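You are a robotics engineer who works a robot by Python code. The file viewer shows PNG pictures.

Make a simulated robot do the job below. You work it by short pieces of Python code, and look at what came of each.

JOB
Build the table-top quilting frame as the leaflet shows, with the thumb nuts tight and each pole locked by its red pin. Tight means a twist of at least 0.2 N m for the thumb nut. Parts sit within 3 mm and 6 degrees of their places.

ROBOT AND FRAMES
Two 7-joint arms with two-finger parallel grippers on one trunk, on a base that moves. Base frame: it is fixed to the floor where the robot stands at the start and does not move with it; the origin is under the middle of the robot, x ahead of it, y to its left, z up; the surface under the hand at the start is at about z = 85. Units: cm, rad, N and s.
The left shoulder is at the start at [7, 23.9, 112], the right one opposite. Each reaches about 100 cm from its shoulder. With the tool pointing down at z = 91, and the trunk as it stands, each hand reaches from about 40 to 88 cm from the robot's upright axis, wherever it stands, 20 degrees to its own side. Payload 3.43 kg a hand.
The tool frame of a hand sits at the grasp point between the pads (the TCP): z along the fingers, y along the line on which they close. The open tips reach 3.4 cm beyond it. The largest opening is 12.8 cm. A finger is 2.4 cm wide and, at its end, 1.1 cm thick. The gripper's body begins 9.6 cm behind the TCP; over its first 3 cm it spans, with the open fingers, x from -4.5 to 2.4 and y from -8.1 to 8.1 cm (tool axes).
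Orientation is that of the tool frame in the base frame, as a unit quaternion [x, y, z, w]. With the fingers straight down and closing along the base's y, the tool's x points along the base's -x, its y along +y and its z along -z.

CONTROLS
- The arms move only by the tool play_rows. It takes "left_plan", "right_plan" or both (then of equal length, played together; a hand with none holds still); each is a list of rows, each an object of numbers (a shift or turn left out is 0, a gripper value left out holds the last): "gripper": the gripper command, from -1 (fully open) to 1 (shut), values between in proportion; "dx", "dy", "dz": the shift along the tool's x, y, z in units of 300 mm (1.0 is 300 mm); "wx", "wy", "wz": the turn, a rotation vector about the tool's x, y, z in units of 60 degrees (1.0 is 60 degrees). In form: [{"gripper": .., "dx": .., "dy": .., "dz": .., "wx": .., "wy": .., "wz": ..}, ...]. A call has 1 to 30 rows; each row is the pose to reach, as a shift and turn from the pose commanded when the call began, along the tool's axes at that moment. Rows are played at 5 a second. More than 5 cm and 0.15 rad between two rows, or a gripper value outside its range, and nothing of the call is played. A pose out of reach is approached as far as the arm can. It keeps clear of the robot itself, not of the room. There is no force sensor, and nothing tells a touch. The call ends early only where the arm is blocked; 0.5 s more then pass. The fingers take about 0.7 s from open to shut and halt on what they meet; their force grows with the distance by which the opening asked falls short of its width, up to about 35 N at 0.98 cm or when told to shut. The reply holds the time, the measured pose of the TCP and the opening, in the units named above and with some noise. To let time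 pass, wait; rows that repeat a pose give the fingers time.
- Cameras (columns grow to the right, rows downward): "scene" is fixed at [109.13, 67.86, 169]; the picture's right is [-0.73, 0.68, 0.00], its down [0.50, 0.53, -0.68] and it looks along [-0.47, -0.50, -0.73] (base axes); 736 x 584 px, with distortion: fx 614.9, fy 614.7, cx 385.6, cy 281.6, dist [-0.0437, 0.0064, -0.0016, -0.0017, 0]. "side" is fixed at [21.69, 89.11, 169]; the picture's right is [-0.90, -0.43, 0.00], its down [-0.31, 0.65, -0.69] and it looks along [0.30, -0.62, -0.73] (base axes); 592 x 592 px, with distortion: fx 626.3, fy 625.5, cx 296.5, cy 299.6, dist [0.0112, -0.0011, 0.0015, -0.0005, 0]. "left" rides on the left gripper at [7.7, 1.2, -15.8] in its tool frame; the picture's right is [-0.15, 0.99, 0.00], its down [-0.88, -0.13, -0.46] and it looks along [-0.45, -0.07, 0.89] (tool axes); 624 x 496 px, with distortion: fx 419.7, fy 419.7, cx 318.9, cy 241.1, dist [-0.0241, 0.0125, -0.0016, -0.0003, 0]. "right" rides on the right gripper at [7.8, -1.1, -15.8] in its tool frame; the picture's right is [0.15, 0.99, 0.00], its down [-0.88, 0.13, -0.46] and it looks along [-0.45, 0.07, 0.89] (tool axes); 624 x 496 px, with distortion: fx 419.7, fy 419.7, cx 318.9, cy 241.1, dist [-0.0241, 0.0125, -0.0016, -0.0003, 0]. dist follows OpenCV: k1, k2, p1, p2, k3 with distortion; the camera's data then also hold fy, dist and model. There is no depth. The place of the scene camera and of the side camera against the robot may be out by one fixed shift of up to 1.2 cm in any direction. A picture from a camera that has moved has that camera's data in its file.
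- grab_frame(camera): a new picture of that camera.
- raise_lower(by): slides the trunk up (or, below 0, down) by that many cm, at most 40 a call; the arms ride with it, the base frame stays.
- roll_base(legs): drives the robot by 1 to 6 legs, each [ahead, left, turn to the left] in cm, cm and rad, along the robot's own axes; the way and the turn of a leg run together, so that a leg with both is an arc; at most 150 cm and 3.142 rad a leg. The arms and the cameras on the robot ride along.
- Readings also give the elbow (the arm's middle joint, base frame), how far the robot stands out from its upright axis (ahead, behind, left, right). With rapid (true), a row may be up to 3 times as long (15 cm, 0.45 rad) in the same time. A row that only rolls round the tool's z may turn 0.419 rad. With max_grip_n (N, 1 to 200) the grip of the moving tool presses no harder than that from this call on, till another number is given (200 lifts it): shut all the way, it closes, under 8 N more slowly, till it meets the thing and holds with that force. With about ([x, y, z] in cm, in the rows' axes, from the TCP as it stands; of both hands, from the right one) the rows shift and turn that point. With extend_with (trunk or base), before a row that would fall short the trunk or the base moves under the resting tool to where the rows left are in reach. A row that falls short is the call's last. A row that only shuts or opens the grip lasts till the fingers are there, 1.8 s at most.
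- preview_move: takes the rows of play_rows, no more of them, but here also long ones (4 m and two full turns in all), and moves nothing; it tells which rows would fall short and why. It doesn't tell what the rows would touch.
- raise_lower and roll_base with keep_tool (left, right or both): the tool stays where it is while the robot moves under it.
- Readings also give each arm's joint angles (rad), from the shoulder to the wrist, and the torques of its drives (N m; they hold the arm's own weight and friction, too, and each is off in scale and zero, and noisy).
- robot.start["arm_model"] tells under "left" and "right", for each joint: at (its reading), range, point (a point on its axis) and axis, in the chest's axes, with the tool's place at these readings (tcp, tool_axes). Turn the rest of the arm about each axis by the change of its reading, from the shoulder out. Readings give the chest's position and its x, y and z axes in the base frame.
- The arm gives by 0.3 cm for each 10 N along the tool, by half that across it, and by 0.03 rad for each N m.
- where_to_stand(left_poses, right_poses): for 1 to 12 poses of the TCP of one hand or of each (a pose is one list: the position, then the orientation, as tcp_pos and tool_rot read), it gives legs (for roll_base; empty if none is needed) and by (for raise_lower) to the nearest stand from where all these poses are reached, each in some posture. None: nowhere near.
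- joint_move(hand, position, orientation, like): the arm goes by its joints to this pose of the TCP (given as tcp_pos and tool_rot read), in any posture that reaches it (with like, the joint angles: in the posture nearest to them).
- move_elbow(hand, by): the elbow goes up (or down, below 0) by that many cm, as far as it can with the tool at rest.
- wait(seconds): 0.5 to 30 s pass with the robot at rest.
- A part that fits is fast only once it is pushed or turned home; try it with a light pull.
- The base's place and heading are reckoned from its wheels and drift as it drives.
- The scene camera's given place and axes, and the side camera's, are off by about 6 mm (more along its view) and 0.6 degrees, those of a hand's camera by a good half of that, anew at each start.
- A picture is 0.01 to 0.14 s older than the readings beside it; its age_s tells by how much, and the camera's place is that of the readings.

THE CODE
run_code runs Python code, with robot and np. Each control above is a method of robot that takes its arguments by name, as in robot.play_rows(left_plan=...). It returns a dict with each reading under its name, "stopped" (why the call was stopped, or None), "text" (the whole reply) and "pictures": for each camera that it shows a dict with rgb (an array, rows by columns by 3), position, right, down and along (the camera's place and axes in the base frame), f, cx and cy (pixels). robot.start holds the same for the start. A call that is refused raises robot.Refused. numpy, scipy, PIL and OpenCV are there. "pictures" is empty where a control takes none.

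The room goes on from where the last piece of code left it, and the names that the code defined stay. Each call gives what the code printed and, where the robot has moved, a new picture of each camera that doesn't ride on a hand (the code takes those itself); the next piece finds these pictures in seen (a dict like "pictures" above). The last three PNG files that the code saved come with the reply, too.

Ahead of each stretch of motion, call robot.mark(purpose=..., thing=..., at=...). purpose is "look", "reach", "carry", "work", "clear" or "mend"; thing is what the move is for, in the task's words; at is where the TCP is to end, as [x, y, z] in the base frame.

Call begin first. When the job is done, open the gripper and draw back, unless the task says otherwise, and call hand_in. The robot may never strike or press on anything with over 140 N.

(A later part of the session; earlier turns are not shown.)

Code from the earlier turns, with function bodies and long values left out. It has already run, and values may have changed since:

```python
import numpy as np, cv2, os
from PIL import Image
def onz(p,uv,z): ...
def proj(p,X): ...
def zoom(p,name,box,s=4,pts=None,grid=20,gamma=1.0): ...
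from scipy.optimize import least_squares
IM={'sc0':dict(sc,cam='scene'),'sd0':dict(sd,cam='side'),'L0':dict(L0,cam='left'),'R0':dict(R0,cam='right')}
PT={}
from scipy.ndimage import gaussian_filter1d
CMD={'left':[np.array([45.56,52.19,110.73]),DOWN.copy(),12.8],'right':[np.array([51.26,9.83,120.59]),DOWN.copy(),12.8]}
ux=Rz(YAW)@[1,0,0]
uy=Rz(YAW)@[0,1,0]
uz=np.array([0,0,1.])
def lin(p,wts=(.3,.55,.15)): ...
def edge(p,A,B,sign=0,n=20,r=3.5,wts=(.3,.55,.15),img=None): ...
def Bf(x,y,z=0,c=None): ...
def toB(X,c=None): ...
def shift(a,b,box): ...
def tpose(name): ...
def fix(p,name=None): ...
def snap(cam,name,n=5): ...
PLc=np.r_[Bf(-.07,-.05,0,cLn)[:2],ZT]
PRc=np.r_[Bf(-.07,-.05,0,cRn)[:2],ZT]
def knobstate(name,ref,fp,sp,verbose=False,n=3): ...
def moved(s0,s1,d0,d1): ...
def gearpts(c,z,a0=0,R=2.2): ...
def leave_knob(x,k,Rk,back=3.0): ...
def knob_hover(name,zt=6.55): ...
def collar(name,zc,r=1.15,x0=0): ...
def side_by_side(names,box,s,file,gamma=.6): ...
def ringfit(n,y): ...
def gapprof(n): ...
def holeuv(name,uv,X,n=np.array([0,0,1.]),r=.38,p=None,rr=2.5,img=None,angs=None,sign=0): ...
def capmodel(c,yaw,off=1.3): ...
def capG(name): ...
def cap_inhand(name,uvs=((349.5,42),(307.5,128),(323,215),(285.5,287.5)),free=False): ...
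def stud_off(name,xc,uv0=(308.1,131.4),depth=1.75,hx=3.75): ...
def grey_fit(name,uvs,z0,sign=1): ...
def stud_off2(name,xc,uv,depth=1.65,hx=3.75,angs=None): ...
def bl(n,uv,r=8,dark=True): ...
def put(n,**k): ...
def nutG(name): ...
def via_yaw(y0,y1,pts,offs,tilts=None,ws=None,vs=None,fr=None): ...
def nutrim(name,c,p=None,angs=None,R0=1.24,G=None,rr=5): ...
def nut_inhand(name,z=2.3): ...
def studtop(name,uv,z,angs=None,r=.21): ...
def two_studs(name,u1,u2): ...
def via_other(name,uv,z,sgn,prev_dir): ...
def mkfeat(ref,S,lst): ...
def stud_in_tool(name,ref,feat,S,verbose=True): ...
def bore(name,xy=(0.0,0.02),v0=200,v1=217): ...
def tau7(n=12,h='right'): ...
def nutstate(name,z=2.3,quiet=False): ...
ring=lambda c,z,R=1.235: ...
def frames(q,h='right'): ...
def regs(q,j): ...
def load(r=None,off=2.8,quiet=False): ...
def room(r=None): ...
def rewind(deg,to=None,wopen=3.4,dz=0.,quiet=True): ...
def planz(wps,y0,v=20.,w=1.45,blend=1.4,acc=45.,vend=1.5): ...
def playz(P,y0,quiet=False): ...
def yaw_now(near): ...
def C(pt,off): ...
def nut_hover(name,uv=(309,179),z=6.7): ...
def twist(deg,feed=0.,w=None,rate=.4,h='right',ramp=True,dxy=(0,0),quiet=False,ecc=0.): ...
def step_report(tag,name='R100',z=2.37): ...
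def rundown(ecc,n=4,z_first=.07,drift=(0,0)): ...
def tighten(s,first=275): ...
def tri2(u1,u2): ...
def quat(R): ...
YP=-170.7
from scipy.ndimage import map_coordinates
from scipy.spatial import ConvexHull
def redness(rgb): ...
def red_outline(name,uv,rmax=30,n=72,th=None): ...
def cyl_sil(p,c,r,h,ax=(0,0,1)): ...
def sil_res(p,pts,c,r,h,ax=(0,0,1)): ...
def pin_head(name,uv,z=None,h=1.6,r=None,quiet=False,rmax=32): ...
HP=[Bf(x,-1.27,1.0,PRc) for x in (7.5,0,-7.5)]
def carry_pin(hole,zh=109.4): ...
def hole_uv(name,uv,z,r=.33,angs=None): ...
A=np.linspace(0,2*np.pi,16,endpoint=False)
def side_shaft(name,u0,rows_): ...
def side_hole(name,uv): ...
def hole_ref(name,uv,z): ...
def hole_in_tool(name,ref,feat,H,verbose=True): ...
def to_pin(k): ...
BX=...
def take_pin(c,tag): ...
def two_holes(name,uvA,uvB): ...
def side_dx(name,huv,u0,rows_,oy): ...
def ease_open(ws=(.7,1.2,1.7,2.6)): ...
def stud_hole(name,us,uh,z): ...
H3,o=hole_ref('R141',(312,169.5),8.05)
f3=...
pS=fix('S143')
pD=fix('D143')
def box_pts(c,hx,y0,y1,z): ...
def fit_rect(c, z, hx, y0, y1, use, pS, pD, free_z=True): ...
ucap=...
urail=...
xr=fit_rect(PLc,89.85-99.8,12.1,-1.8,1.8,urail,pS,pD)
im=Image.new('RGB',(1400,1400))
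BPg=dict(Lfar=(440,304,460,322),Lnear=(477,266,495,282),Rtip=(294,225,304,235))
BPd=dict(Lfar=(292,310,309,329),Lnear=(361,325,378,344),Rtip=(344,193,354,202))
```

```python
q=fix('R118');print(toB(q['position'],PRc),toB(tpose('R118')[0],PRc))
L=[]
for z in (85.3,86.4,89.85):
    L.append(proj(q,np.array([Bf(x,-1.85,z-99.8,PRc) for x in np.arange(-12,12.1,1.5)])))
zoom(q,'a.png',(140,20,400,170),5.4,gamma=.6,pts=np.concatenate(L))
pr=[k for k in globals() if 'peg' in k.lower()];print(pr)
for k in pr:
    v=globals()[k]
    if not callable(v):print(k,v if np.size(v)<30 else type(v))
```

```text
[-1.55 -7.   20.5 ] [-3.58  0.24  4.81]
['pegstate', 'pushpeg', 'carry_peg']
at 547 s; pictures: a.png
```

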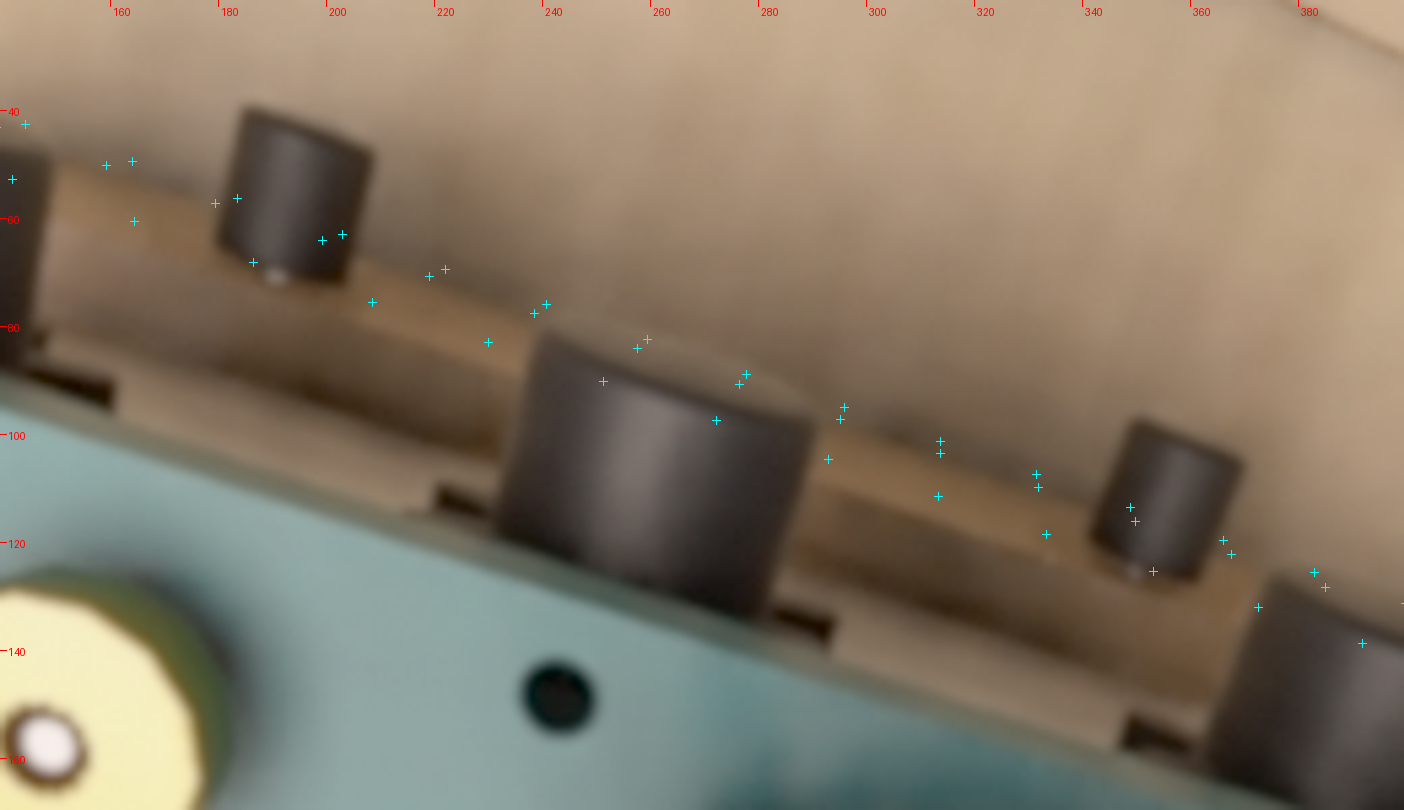

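```python
G=lin(q)**.5
def yedge(q,x0,x1,y,z,sign=0,r=2.5,n=10,G=None):
    E=edge(q,Bf(x0,y,z-99.8,PRc),Bf(x1,y,z-99.8,PRc),sign=sign,n=n,r=r,img=G);return toB(onz(q,E,z),PRc)[:,1]
for (a,b) in ((1.6,3.8),(-4.5,-2.3),(6.3,7.2)):
    print((a,b),'top',yedge(q,a,b,-1.6,89.85,G=G).round(2),'bottom',yedge(q,a,b,-1.6,85.25,G=G).round(2))
for nm,uvs in (('far',[(184.5,39),(208.8,47.8),(179.5,65),(203.5,72.5),(190.5,70.5)]),('near',[(350,96.8),(370,105),(341,119),(361,127.5),(349.5,125.5)])):
    print(nm,toB(onz(q,np.array(uvs),88.1),PRc).round(2).tolist())
for k in IM:
    if k[0] in 'RL' and k[1:].isdigit() and 10<=int(k[1:])<=45:
        t=IM[k];print(k,toB(t['position'],PRc).round(1),np.round(t['along'],2),end=' | ')
```

```text
(1.6, 3.8) top [-1.43 -1.76 -1.77 -1.46 -1.56 -1.57 -1.57 -1.57 -1.57 -1.58] bottom [-1.41 -1.41 -1.42 -1.44 -1.48 -1.54 -1.52 -1.46 -1.49 -1.55]
(-4.5, -2.3) top [-1.54 -1.56 -1.55 -1.54 -1.54 -1.54 -1.55 -1.54 -1.56 -1.56] bottom [-1.48 -1.52 -1.51 -1.55 -1.52 -1.51 -1.47 -1.54 -1.56 -1.55]
(6.3, 7.2) top [-1.77 -1.77 -1.76 -1.76 -1.43 -1.47 -1.43 -1.43 -1.43 -1.43] bottom [-1.45 -1.46 -1.65 -1.73 -1.72 -1.54 -1.79 -1.41 -1.41 -1.41]
far [[6.91, -3.37, -11.7], [5.2, -3.36, -11.7], [6.95, -1.6, -11.7], [5.22, -1.65, -11.7], [6.13, -1.48, -11.7]]
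near [[-5.31, -3.41, -11.7], [-6.92, -3.34, -11.7], [-5.23, -1.7, -11.7], [-6.88, -1.59, -11.7], [-6.0, -1.45, -11.7]]
L10 [-0.8 62.6 15. ] [ 0.44  0.19 -0.88] | L11 [ 2.  63.1  8.8] [ 0.44  0.19 -0.88] | L12 [ 1.9 63.1  8.7] [ 0.44  0.19 -0.88] | L13 [-4.8 60.9 -0.8] [ 0.08 -0.88 -0.47] | L14 [-4.9 59.3 -0.8] [ 0.08 -0.88 -0.47] | L15 [-4.7 55.8 -0.5] [ 0.07 -0.88 -0.47] | L16 [-4.8 55.  -0.5] [ 0.08 -0.88 -0.47] | L17 [-4.6 55.2 -0.6] [ 0.07 -0.88 -0.47] | L18 [-4.8 55.6 -0.6] [ 0.07 -0.88 -0.47] | L19 [-4.7 54.9 -0.3] [ 0.07 -0.87 -0.48] | L20 [-4.6 55.3 -0.6] [ 0.07 -0.88 -0.47] | L21 [-4.6 54.7 -0.3] [ 0.07 -0.87 -0.48] | L22 [-4.8 54.9 -0.3] [ 0.08 -0.88 -0.48] | L23 [ 7.4 59.4 18.8] [ 0.64  0.12 -0.76] | L24 [ 1.3 57.2  8.8] [ 0.44  0.18 -0.88] | L25 [ 1.4 57.2  8.8] [ 0.44  0.18 -0.88] | L26 [ 7.2 60.2 -0.6] [ 0.08 -0.88 -0.47] | L27 [ 7.  58.9 -0.3] [ 0.08 -0.88 -0.47] | R29 [-6.  23.  26.4] [ 0.4  -0.01 -0.92] | R30 [-2.4 44.9 26.4] [ 0.4  -0.01 -0.92] | L30 [-0.4 93.6 24.2] [ 0.17 -0.42 -0.89] | R31 [ 0.4 55.8 13.3] [ 0.47 -0.02 -0.88] | R32 [ 1.3 55.7  8.9] [ 0.47 -0.02 -0.88] | R33 [  7.8 -25.5  -0.8] [-0.21  0.86 -0.47] | R34 [  7.3 -24.2  -0.4] [-0.21  0.86 -0.47] | R36 [ 0.7 50.1  8.8] [ 0.48 -0.02 -0.88] | R37 [ -4.8 -25.3  -0.4] [-0.21  0.86 -0.47] | R38 [ -4.8 -24.1  -0.3] [-0.21  0.86 -0.47] | R41 [21.6  7.1 11.5] [-0.11  0.44 -0.89] | R42 [21.4  7.2  6.2] [-0.11  0.44 -0.89] | R43 [ 8.7 10.3 20.6] [-0.13  0.4  -0.91] | R44 [ 8.6  9.7 15.4] [-0.14  0.43 -0.89] | R45 [27.3  6.7  6.1] [-0.11  0.45 -0.89] |
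at 547 s; pictures: none, as the robot has not moved
```

```python
p0=CMD['right'][0].copy();fin=np.array([38.,-24.,116.])
robot.mark(purpose='clear',thing='red pin',at=[float(a) for a in fin])
ease_open();snap('right','R144',4);hole_in_tool('R144','R141',f3,H3);c_,_=pin_head('R144',(310,205),z=2.05)
if abs(c_[1])<.45:
    P=planz([(p0+[0,0,4.5],YP,2.8,10),(fin,YP,9.,18)],YP,w=.71);playz(P,YP)
    snap('right','R145',6);snap('scene','S145',16);snap('side','D145',16)
    zoom(IM['R145'],'a.png',(0,0,624,400),1.8);zoom(IM['S145'],'b.png',(250,120,520,350),4.5);zoom(IM['D145'],'c.png',(260,115,460,355),4.5)
```

```text
reloc R144 7 pts; corr [ 0.03  0.02 -0.04] [-0.   -0.02  0.05] res [[-0.2, -0.5], [0.2, 0.0], [-0.5, -0.0], [-0.0, 0.2], [0.3, 0.1], [0.2, -0.8], [-0.1, 0.9]]
R144 hole in tool [-0.1   0.05  3.8 ] offset tip->hole [-0.05 -0.08  2.05] tilt [-0.13  0.25]
R144 pin head [-0.04  0.04  2.05] r 0.646 err 0.47
Traceback (most recent call last):
  File "code226", line 5, in <module>
    P=planz([(p0+[0,0,4.5],YP,2.8,10),(fin,YP,9.,18)],YP,w=.71);playz(P,YP)
                                                                ~~~~~^^^^^^
  File "code159", line 25, in playz
    if 'every row is in reach' not in pv['text']:raise RuntimeError(pv['text'])
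                                                 ^^^^^^^^^^^^^^^^^^^^^^^^^^^^^^
RuntimeError: right hand would fall short: row 8 (row 8: joint 1, 6 at its end (1 is at the shoulder); short by 1.0 cm and 0.0 rad; another posture of the arm reaches the last pose; with extend_with the robot looks for a place from which the rows are in reach)
at 548 s; pictures: scene, side
```

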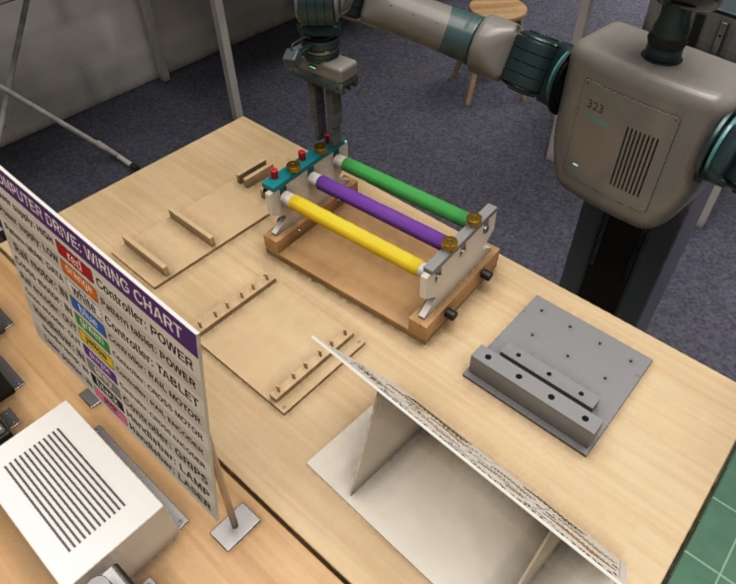

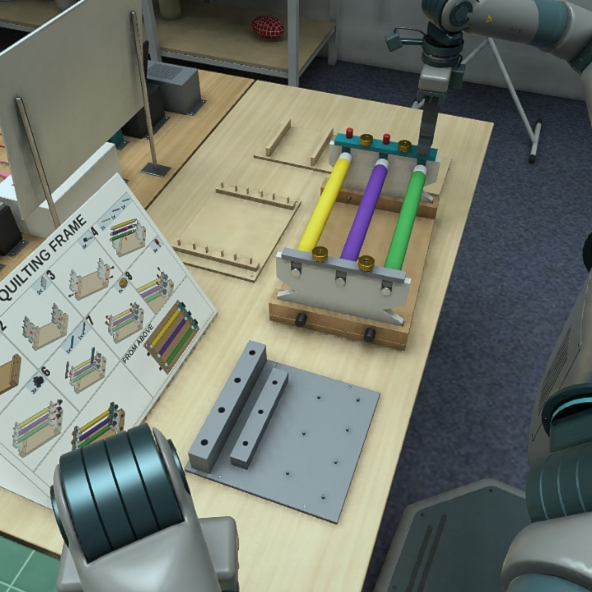

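```python
for fin in ([45.,-27.,114.5],[46.,-27.,113.],[46.,-25.,112.]):
    fin=np.array(fin);robot.mark(purpose='clear',thing='red pin',at=[float(a) for a in fin])
    P=planz([(p0+[0,0,4.5],YP,2.8,10),(fin,YP,9.,18)],YP,w=.71)
    try:playz(P,YP);break
    except RuntimeError as e:
        print(e)
        if 'stopped' in str(e):break
snap('right','R145',6);snap('scene','S145',16);snap('side','D145',16)
zoom(IM['R145'],'a.png',(0,0,624,400),1.8);zoom(IM['S145'],'b.png',(250,120,520,350),4.5);zoom(IM['D145'],'c.png',(260,115,460,355),4.5)
```

```text
right t 550.0 cmd [ 45.  -27.  114.5] meas-cmd [ 0.13  0.07 -0.02] rot err deg [-0.01  0.11 -0.24] w 8.98 q [ 2.56  1.31 -2.05  1.71 -1.25  2.02  0.26] tau [ 12.45 -22.2    8.47  -2.46  -0.11  -0.18  -0.07] elbow [16.14, -36.67, 122.77] chest [0.23, 28.02, 111.82]
at 550 s; pictures: scene, side, a.png, b.png, c.png
```

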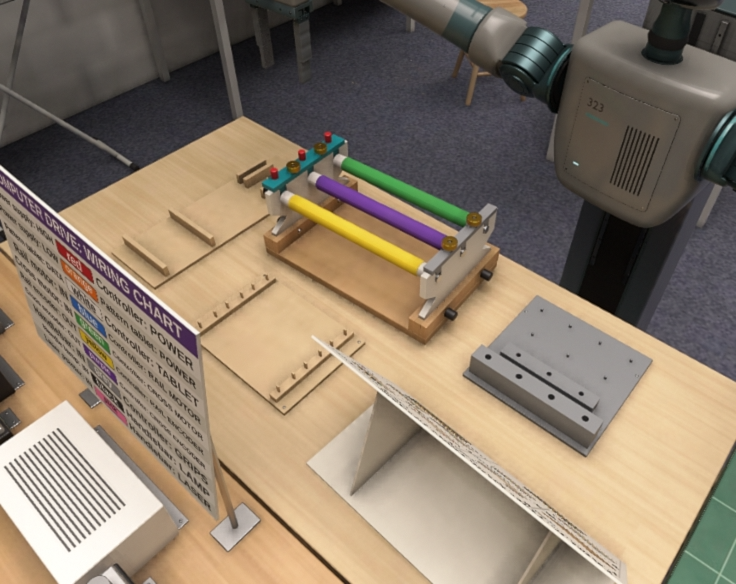

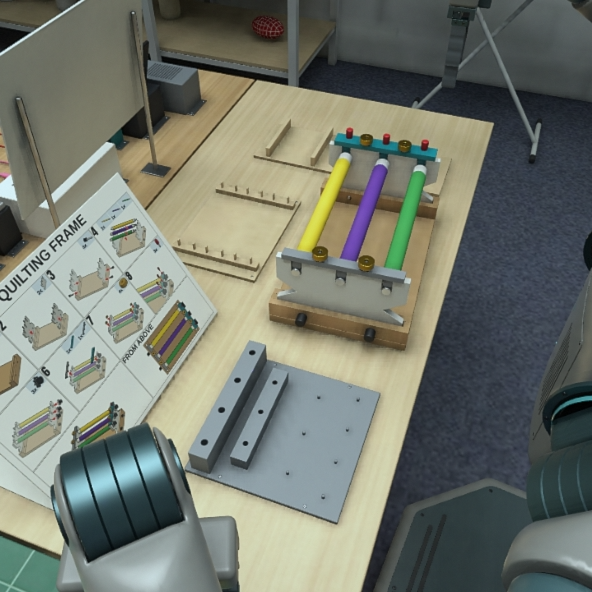

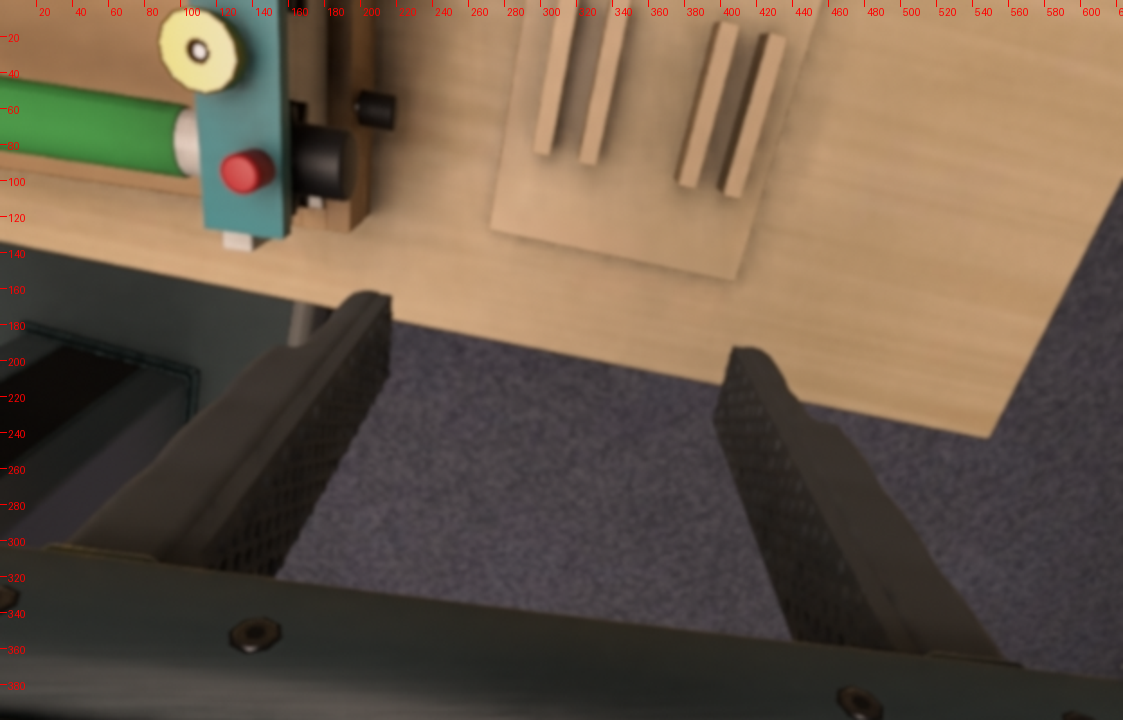

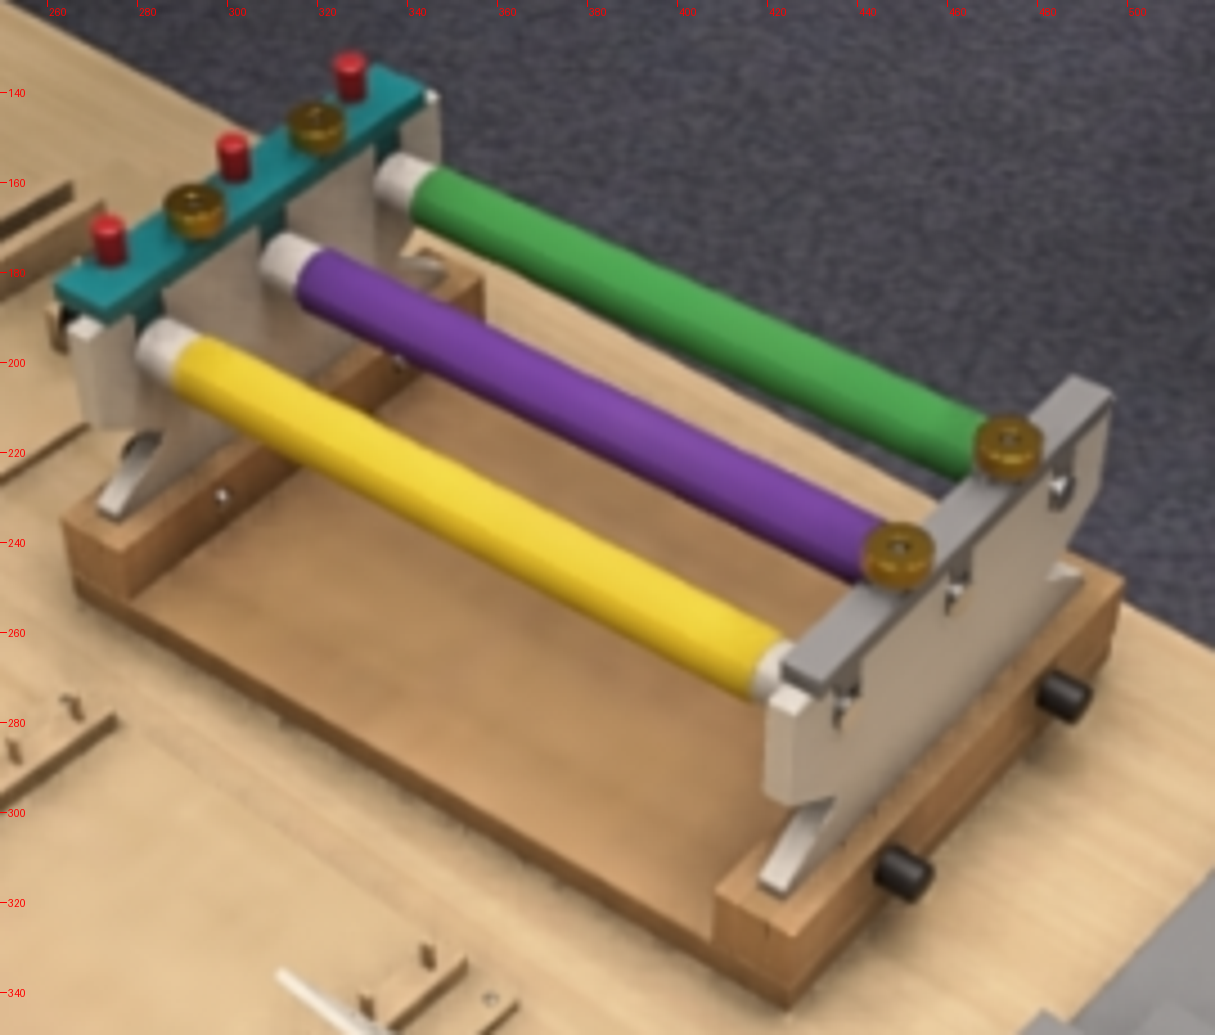

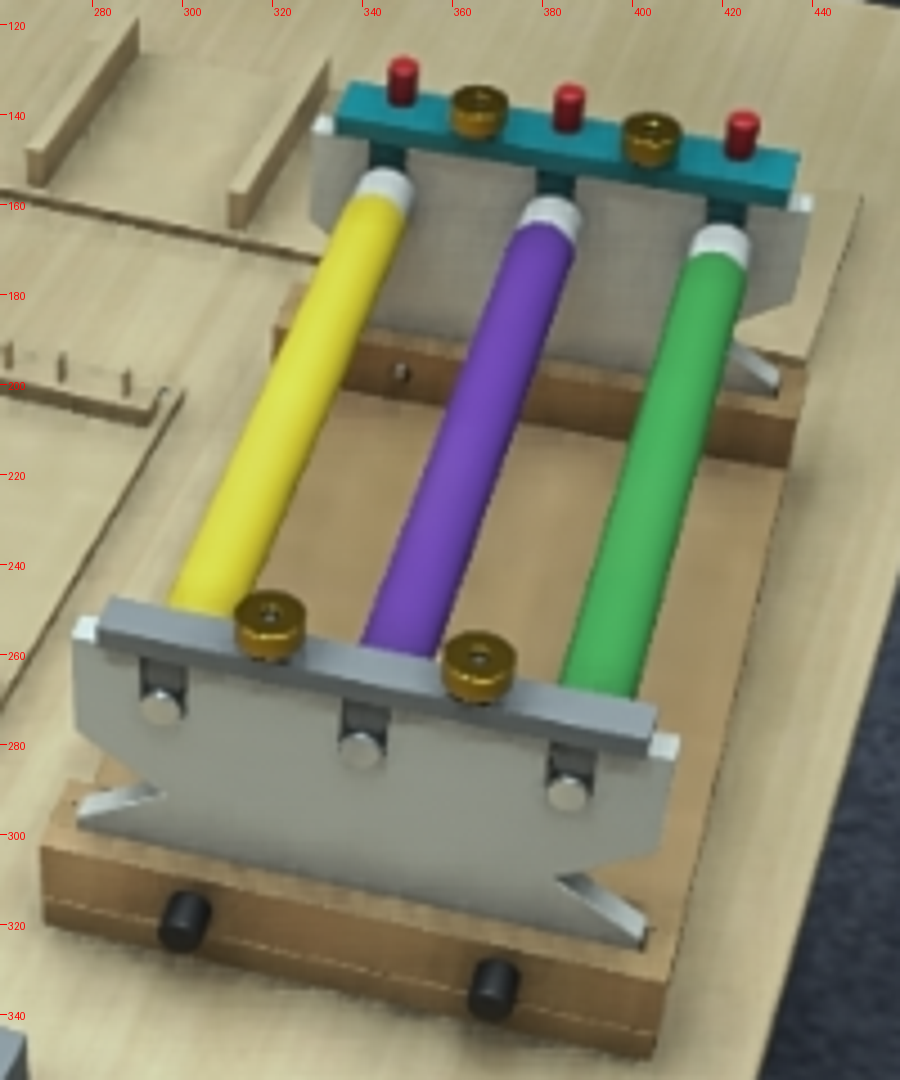

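```python
snap('right','R146',24);q=fix('R146');print(toB(q['position'],PRc));G=lin(q)**.5
zoom(q,'a.png',(150,20,240,140),9,gamma=.55,grid=10)
# rail face, peg head
print('rail top edge',yedge(q,-4.8,-3.6,-1.7,89.85,G=G,r=3).round(2),'bottom',yedge(q,-4.8,-3.6,-1.7,85.25,G=G,r=3).round(2))
print(np.round(IM['R146']['rgb'][56:63,192:224].mean(2).mean(0)).astype(int))
for u in (196,197,198,199,200,201,218,219,220):print(u,toB(onz(q,np.array([[u,59.]]),88.1),PRc)[0,:2].round(2),toB(onz(q,np.array([[u,59.]]),88.9),PRc)[0,:2].round(2))
pS=fix('S145');pD=fix('D145')
for nm,us,ud,hs in (('far',(273.3,172.5),(349,132.5),None),('mid',(301,154),(386,138.3),None),('near',(327.2,136.5),(424.5,144.5),None)):
    OS=red_outline('S145',us,rmax=10,n=36,th=.12);OD=red_outline('D145',ud,rmax=10,n=36,th=.12)
    s_=least_squares(lambda x:np.r_[sil_res(pS,OS,x[:3],x[3],x[4]),sil_res(pD,OD,x[:3],x[3],x[4])],np.r_[HP[['far','mid','near'].index(nm)],.65,1.7],loss='soft_l1',f_scale=.3)
    print(nm,'head bottom',toB(s_.x[:3],PRc).round(2),'r,h',s_.x[3:].round(2))
print({k:(shift('S143','S145',v)[0].round(2).tolist()) for k,v in BX.items() if k!='Rcap_near'})
```

```text
[ -1.87 -12.32  30.35]
rail top edge [-1.48 -1.48 -1.49 -1.73 -1.73 -1.75 -1.77 -1.78 -1.78 -1.79] bottom [-1.79 -1.77 -1.76 -1.77 -1.77 -1.6  -1.58 -1.58 -1.59 -1.66]
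[41 41 40 36 34 38 39 30 22 21 23 24 26 29 30 31 31 31 31 31 31 30 31 31 29 25 26 37 50 60 67 71]
196 [-6.07 -1.46] [-5.99 -1.66]
197 [-6.06 -1.55] [-5.98 -1.75]
198 [-6.05 -1.64] [-5.97 -1.84]
199 [-6.03 -1.73] [-5.95 -1.93]
200 [-6.02 -1.82] [-5.94 -2.02]
201 [-6.01 -1.92] [-5.93 -2.11]
218 [-5.78 -3.47] [-5.71 -3.64]
219 [-5.77 -3.56] [-5.69 -3.73]
220 [-5.76 -3.66] [-5.68 -3.82]
far head bottom [ 7.48 -1.29  1.36] r,h [0.66 2.01]
mid head bottom [ 0.09 -1.28  1.38] r,h [0.7  1.59]
near head bottom [-7.43 -1.31  1.37] r,h [0.67 1.6 ]
{'Rnut_far': [0.12, 0.0], 'Rplate_end': [0.0, 0.0], 'Lcap': [0.0, 0.0], 'Lcap_end': [0.12, 0.0], 'base': [0.0, 0.0], 'baseR': [0.0, 0.0], 'yel': [0.12, 0.0]}
at 550 s; pictures: a.png
```

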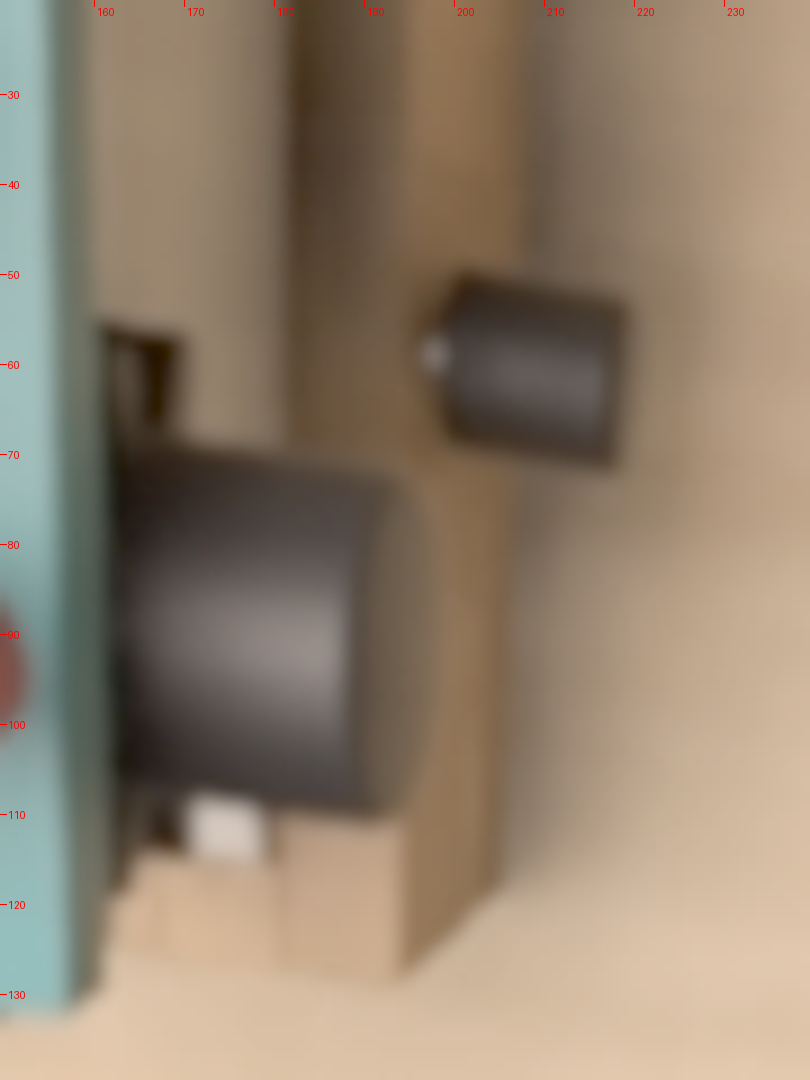

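```python
def rail_y(name,c,sg,xs,y0):
    """y of the rail's outer face from its top edge and bottom edge"""
    q=fix(name);I=IM[name]['rgb'].astype(float);out=[]
    for z in (89.85,85.25):
        Y=np.arange(y0-.8,y0+.8,.01);pr=[]
        for x in xs:
            U=proj(q,np.array([Bf(x,y,z-99.8,c) for y in Y]));pr.append(np.stack([map_coordinates(I[...,k],[U[:,1],U[:,0]],order=3) for k in range(3)],1))
        pr=np.mean(pr,0);out.append((Y,pr))
    return out
import matplotlib
ok=True
try:
    matplotlib.use('Agg');import matplotlib.pyplot as plt
except Exception as e:ok=False;print(e)
fig,A=plt.subplots(2,4,figsize=(18,8))
for j,(n,xs) in enumerate((('R146',np.arange(-11.6,-9.8,.1)),('R146',np.arange(-4.6,-2.5,.1)),('R118',np.arange(-4.5,-2.3,.1)),('R118',np.arange(1.8,4.2,.1)))):
    for i,(Y,pr) in enumerate(rail_y(n,PRc,-1,xs,-1.7)):
        for k,cn in enumerate('rgb'):A[i,j].plot(Y,pr[:,k],cn)
        A[i,j].set_title('%s %s x=%.1f'%(n,['top','bottom'][i],xs.mean()));A[i,j].grid()
plt.tight_layout();plt.savefig('a.png',dpi=80)
```

```text
Traceback (most recent call last):
  File "code229", line 10, in <module>
    import matplotlib
ModuleNotFoundError: No module named 'matplotlib'
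at 550 s; pictures: none, as the robot has not moved
```

```python
def peak(Y,pr):
    ch=np.c_[pr/pr.sum(1)[:,None]*6,np.log(pr.sum(1))];g=np.linalg.norm(gaussian_filter1d(ch,4,axis=0,order=1),axis=1);i=10+np.argmax(g[10:-10]);return round(Y[i],2),round(g[i]*100,2)
for n,xs in (('R146',np.arange(-11.6,-9.8,.1)),('R146',np.arange(-4.6,-2.5,.1)),('R118',np.arange(-4.5,-2.3,.1)),('R118',np.arange(1.8,4.2,.1))):
    print(n,round(xs.mean(),1),[peak(*a) for a in rail_y(n,PRc,-1,xs,-1.7)])
for xs in (np.arange(8,11,.1),np.arange(0,4,.1)):print('R119',[peak(*a) for a in rail_y('R119',PLc,1,xs,1.85)])
def dark_outline(name,uv,rmax,n=48):
    G=lin(IM[name])**.5;pts=[];t=np.arange(3,rmax,.1)
    for a in np.linspace(0,2*np.pi,n,endpoint=False):
        q_=np.array(uv)+t[:,None]*[np.cos(a),np.sin(a)];I=IM[name]['rgb'].astype(float)
        g=map_coordinates(I[...,0]-.6*I[...,2],[q_[:,1],q_[:,0]],order=3);d=gaussian_filter1d(g,6,order=1);pts.append(q_[8+np.argmax(d[8:-8])])
    return np.array(pts)
def cyl_y(q,pts,c,x,y,z,r,L,sg):
    A=np.linspace(0,2*np.pi,90,endpoint=False);ring=r*(np.cos(A)[:,None]*ux+np.sin(A)[:,None]*uz);o=Bf(x,y,z-99.8,c)
    U=proj(q,np.r_[o+ring,o+ring+sg*L*uy]);E=ConvexHull(U).equations;return (pts@E[:,:2].T+E[:,2]).max(1)
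OUT={}
im=Image.new('RGB',(1400,1400))
for i,(n,uv,rm,c_,sg,x0) in enumerate([('R146',(209,60.5),18,PRc,-1,-6),('R118',(355.5,112),22,PRc,-1,-6),('R118',(194,56),23,PRc,-1,6),('R119',(528,208),27,PLc,1,6)]):
    O=dark_outline(n,uv,rm);OUT[i]=O;q=fix(n)
    for z in (88.1,88.35,88.6):
        s_=least_squares(lambda x:cyl_y(q,O,c_,x[0],x[1],z,x[2],x[3],sg),[x0,1.8*sg,.85,1.8],loss='cauchy',f_scale=.3);print(n,x0,z,s_.x.round(3),'outer',round(s_.x[1]+sg*s_.x[3],2),np.median(np.abs(s_.fun)).round(2))
    b=(int(uv[0]-30),int(uv[1]-30),int(uv[0]+30),int(uv[1]+30));zoom(q,'c.png',b,700/60,gamma=.6,grid=10,pts=O);im.paste(Image.open('c.png'),(700*(i%2),700*(i//2)))
im.save('a.png')
```

```text
R146 -10.8 [(np.float64(-1.83), np.float64(1.98)), (np.float64(-1.77), np.float64(2.05))]
R146 -3.6 [(np.float64(-1.01), np.float64(1.51)), (np.float64(-1.83), np.float64(1.55))]
R118 -3.5 [(np.float64(-1.53), np.float64(2.77)), (np.float64(-1.57), np.float64(1.65))]
R118 3.0 [(np.float64(-1.56), np.float64(1.56)), (np.float64(-1.46), np.float64(0.79))]
R119 [(np.float64(1.93), np.float64(3.05)), (np.float64(1.95), np.float64(2.1))]
R119 [(np.float64(1.94), np.float64(2.3)), (np.float64(1.94), np.float64(2.16))]
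R146 -6 88.1 [-6.06 -1.87  0.85  1.57] outer -3.44 0.17
R146 -6 88.35 [-6.04 -1.93  0.84  1.56] outer -3.49 0.17
R146 -6 88.6 [-6.01 -1.99  0.84  1.55] outer -3.54 0.17
R118 -6 88.1 [-6.08 -1.65  0.85  1.67] outer -3.32 0.13
R118 -6 88.35 [-6.05 -1.69  0.85  1.66] outer -3.35 0.13
R118 -6 88.6 [-6.01 -1.73  0.84  1.65] outer -3.38 0.13
R118 6 88.1 [ 6.07 -1.65  0.86  1.69] outer -3.34 0.19
R118 6 88.35 [ 6.01 -1.69  0.85  1.67] outer -3.36 0.19
R118 6 88.6 [ 5.95 -1.73  0.85  1.66] outer -3.39 0.19
R119 6 88.1 [5.76 1.81 0.88 1.76] outer 3.57 0.19
R119 6 88.35 [5.84 1.97 0.87 1.74] outer 3.71 0.19
R119 6 88.6 [5.92 2.13 0.86 1.72] outer 3.85 0.19
at 550 s; pictures: c.png, a.png
```

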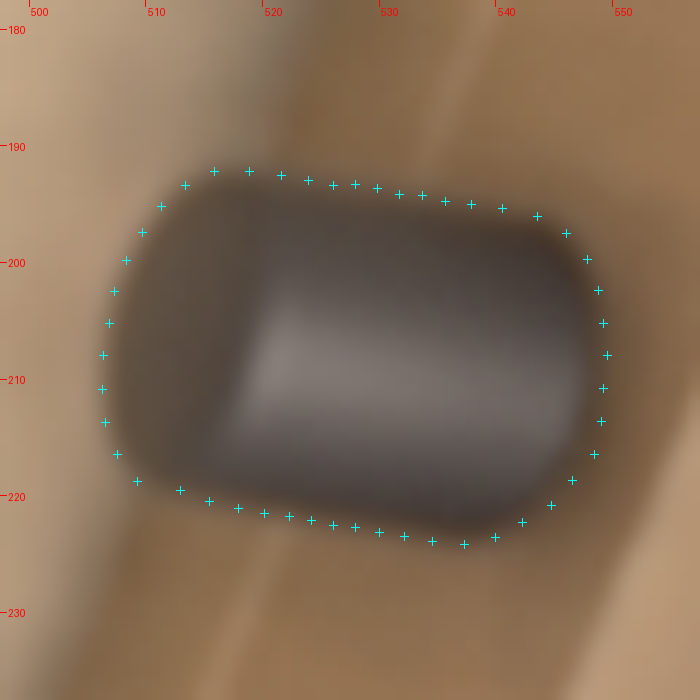

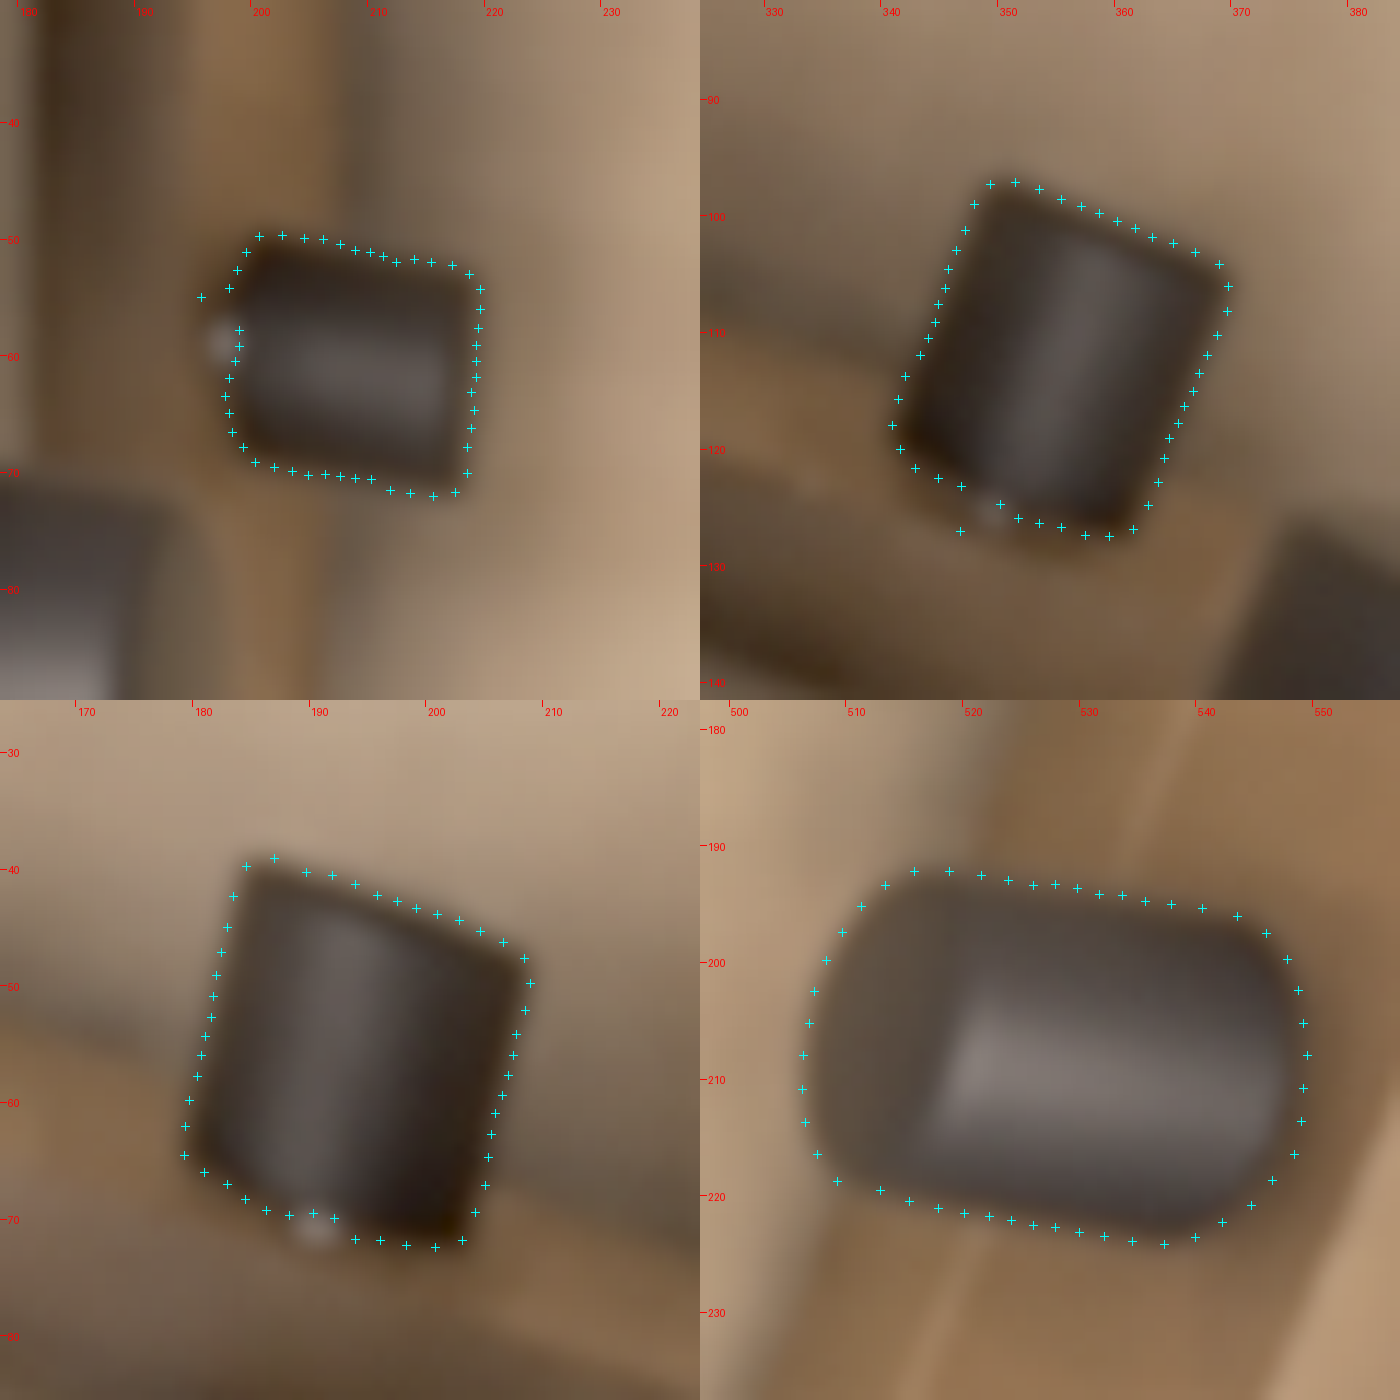

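```python
s0,d0=fix('S118'),fix('D118')
for k,us,ud in (('r1',(519,351),(274.5,379)),('r2',(550,370),(260.5,408)),('r3',(582.5,390),(245,440))):
    OS=red_outline('S118',us,rmax=12,n=36,th=.12);OD=red_outline('D118',ud,rmax=12,n=36,th=.12)
    s_=least_squares(lambda x:np.r_[sil_res(s0,OS,x[:3],x[3],x[4]),sil_res(d0,OD,x[:3],x[3],x[4])],np.r_[PT[k]-[0,0,1.7],.65,1.7],loss='soft_l1',f_scale=.3)
    print(k,'head bottom',s_.x[:3].round(2),'r,h',s_.x[3:].round(2))
# the emptied holes of the tray block and the cap's holes before the pins went in, by the same two cameras
pS,pD=fix('S145'),fix('D145')
for us,ud in (((518.5,355),(273.8,382)),((549,373.5),(260.3,411.5)),((581.5,393),(245,443.5))):
    print('tray hole',tri2(bl('S145',us,4),bl('D145',ud,4)))
pS,pD=fix('S122'),fix('D123')
for us,ud in (((273.8,177.3),(348.5,136.4)),((301.5,158.3),(385.5,142.3)),((327.7,140.5),(423.9,148.3))):
    X,e=tri2(bl('S122',us,3),side_hole('D123',ud));print('cap hole',toB(X,PRc).round(2),round(e,2))
pS,pD=fix('S145'),fix('D145')
xr2=fit_rect(PRc,89.85-99.8,12.18,-1.86,1.86,[('S','y1',.6,.95),('S','y1',-.95,-.8),('S','x+',-.7,.7),('S','y0',.85,.95),('S','x-',0,.8),('D','y1',-.95,-.7),('D','y1',-.35,-.15),('D','y1',.4,.6),('D','x-',-.2,.7)],pS,pD)
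xc2=fit_rect(PRc,1.,9.97,-2.05,.9,[('S','y1',.55,.9),('S','y1',-.9,-.55),('S','y1',-.1,.1),('S','y0',.85,.95),('S','y0',-.95,-.85),('S','x+',-.6,.6),('S','x-',-.6,.6),('D','y1',.55,.9),('D','y1',-.9,-.55),('D','y0',.85,.95),('D','y0',-.65,-.55),('D','x+',-.6,.6),('D','x-',-.6,.6)],pS,pD)
print('right cap - rail',(xc2-xr2)[:3])
```

```text
r1 head bottom [50.43 38.5  88.13] r,h [0.68 1.61]
r2 head bottom [49.86 44.28 88.15] r,h [0.68 1.61]
r3 head bottom [49.28 50.04 88.11] r,h [0.67 1.63]
tray hole (array([50.42, 38.48, 87.96]), np.float64(0.0031666155444312625))
tray hole (array([49.86, 44.26, 87.95]), np.float64(0.008763374280909862))
tray hole (array([49.29, 50.04, 87.97]), np.float64(0.027064074225159246))
cap hole [ 7.53 -1.33  1.09] 0.02
cap hole [ 0.07 -1.28  1.13] 0.02
cap hole [-7.43 -1.25  1.11] 0.04
[-0.06  0.03  0.02 12.26  1.86] [('Sy1', 0.03), ('Sy1', -0.13), ('Sx+', -0.02), ('Sy0', -0.01), ('Sx-', 0.61), ('Dy1', 0.08), ('Dy1', -0.02), ('Dy1', 0.08), ('Dx-', -0.04)]
[-0.01 -0.2   0.04 10.03  1.64] [('Sy1', 0.0), ('Sy1', -0.2), ('Sy1', -0.1), ('Sy0', 0.24), ('Sy0', 0.25), ('Sx+', -0.08), ('Sx-', -0.08), ('Dy1', 0.2), ('Dy1', 0.15), ('Dy0', -0.52), ('Dy0', -0.52), ('Dx+', 0.11), ('Dx-', 0.02)]
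right cap - rail [ 0.04 -0.23  0.02]
at 550 s; pictures: none, as the robot has not moved
```

Request:
hand_in()

```text
Handed in.
```

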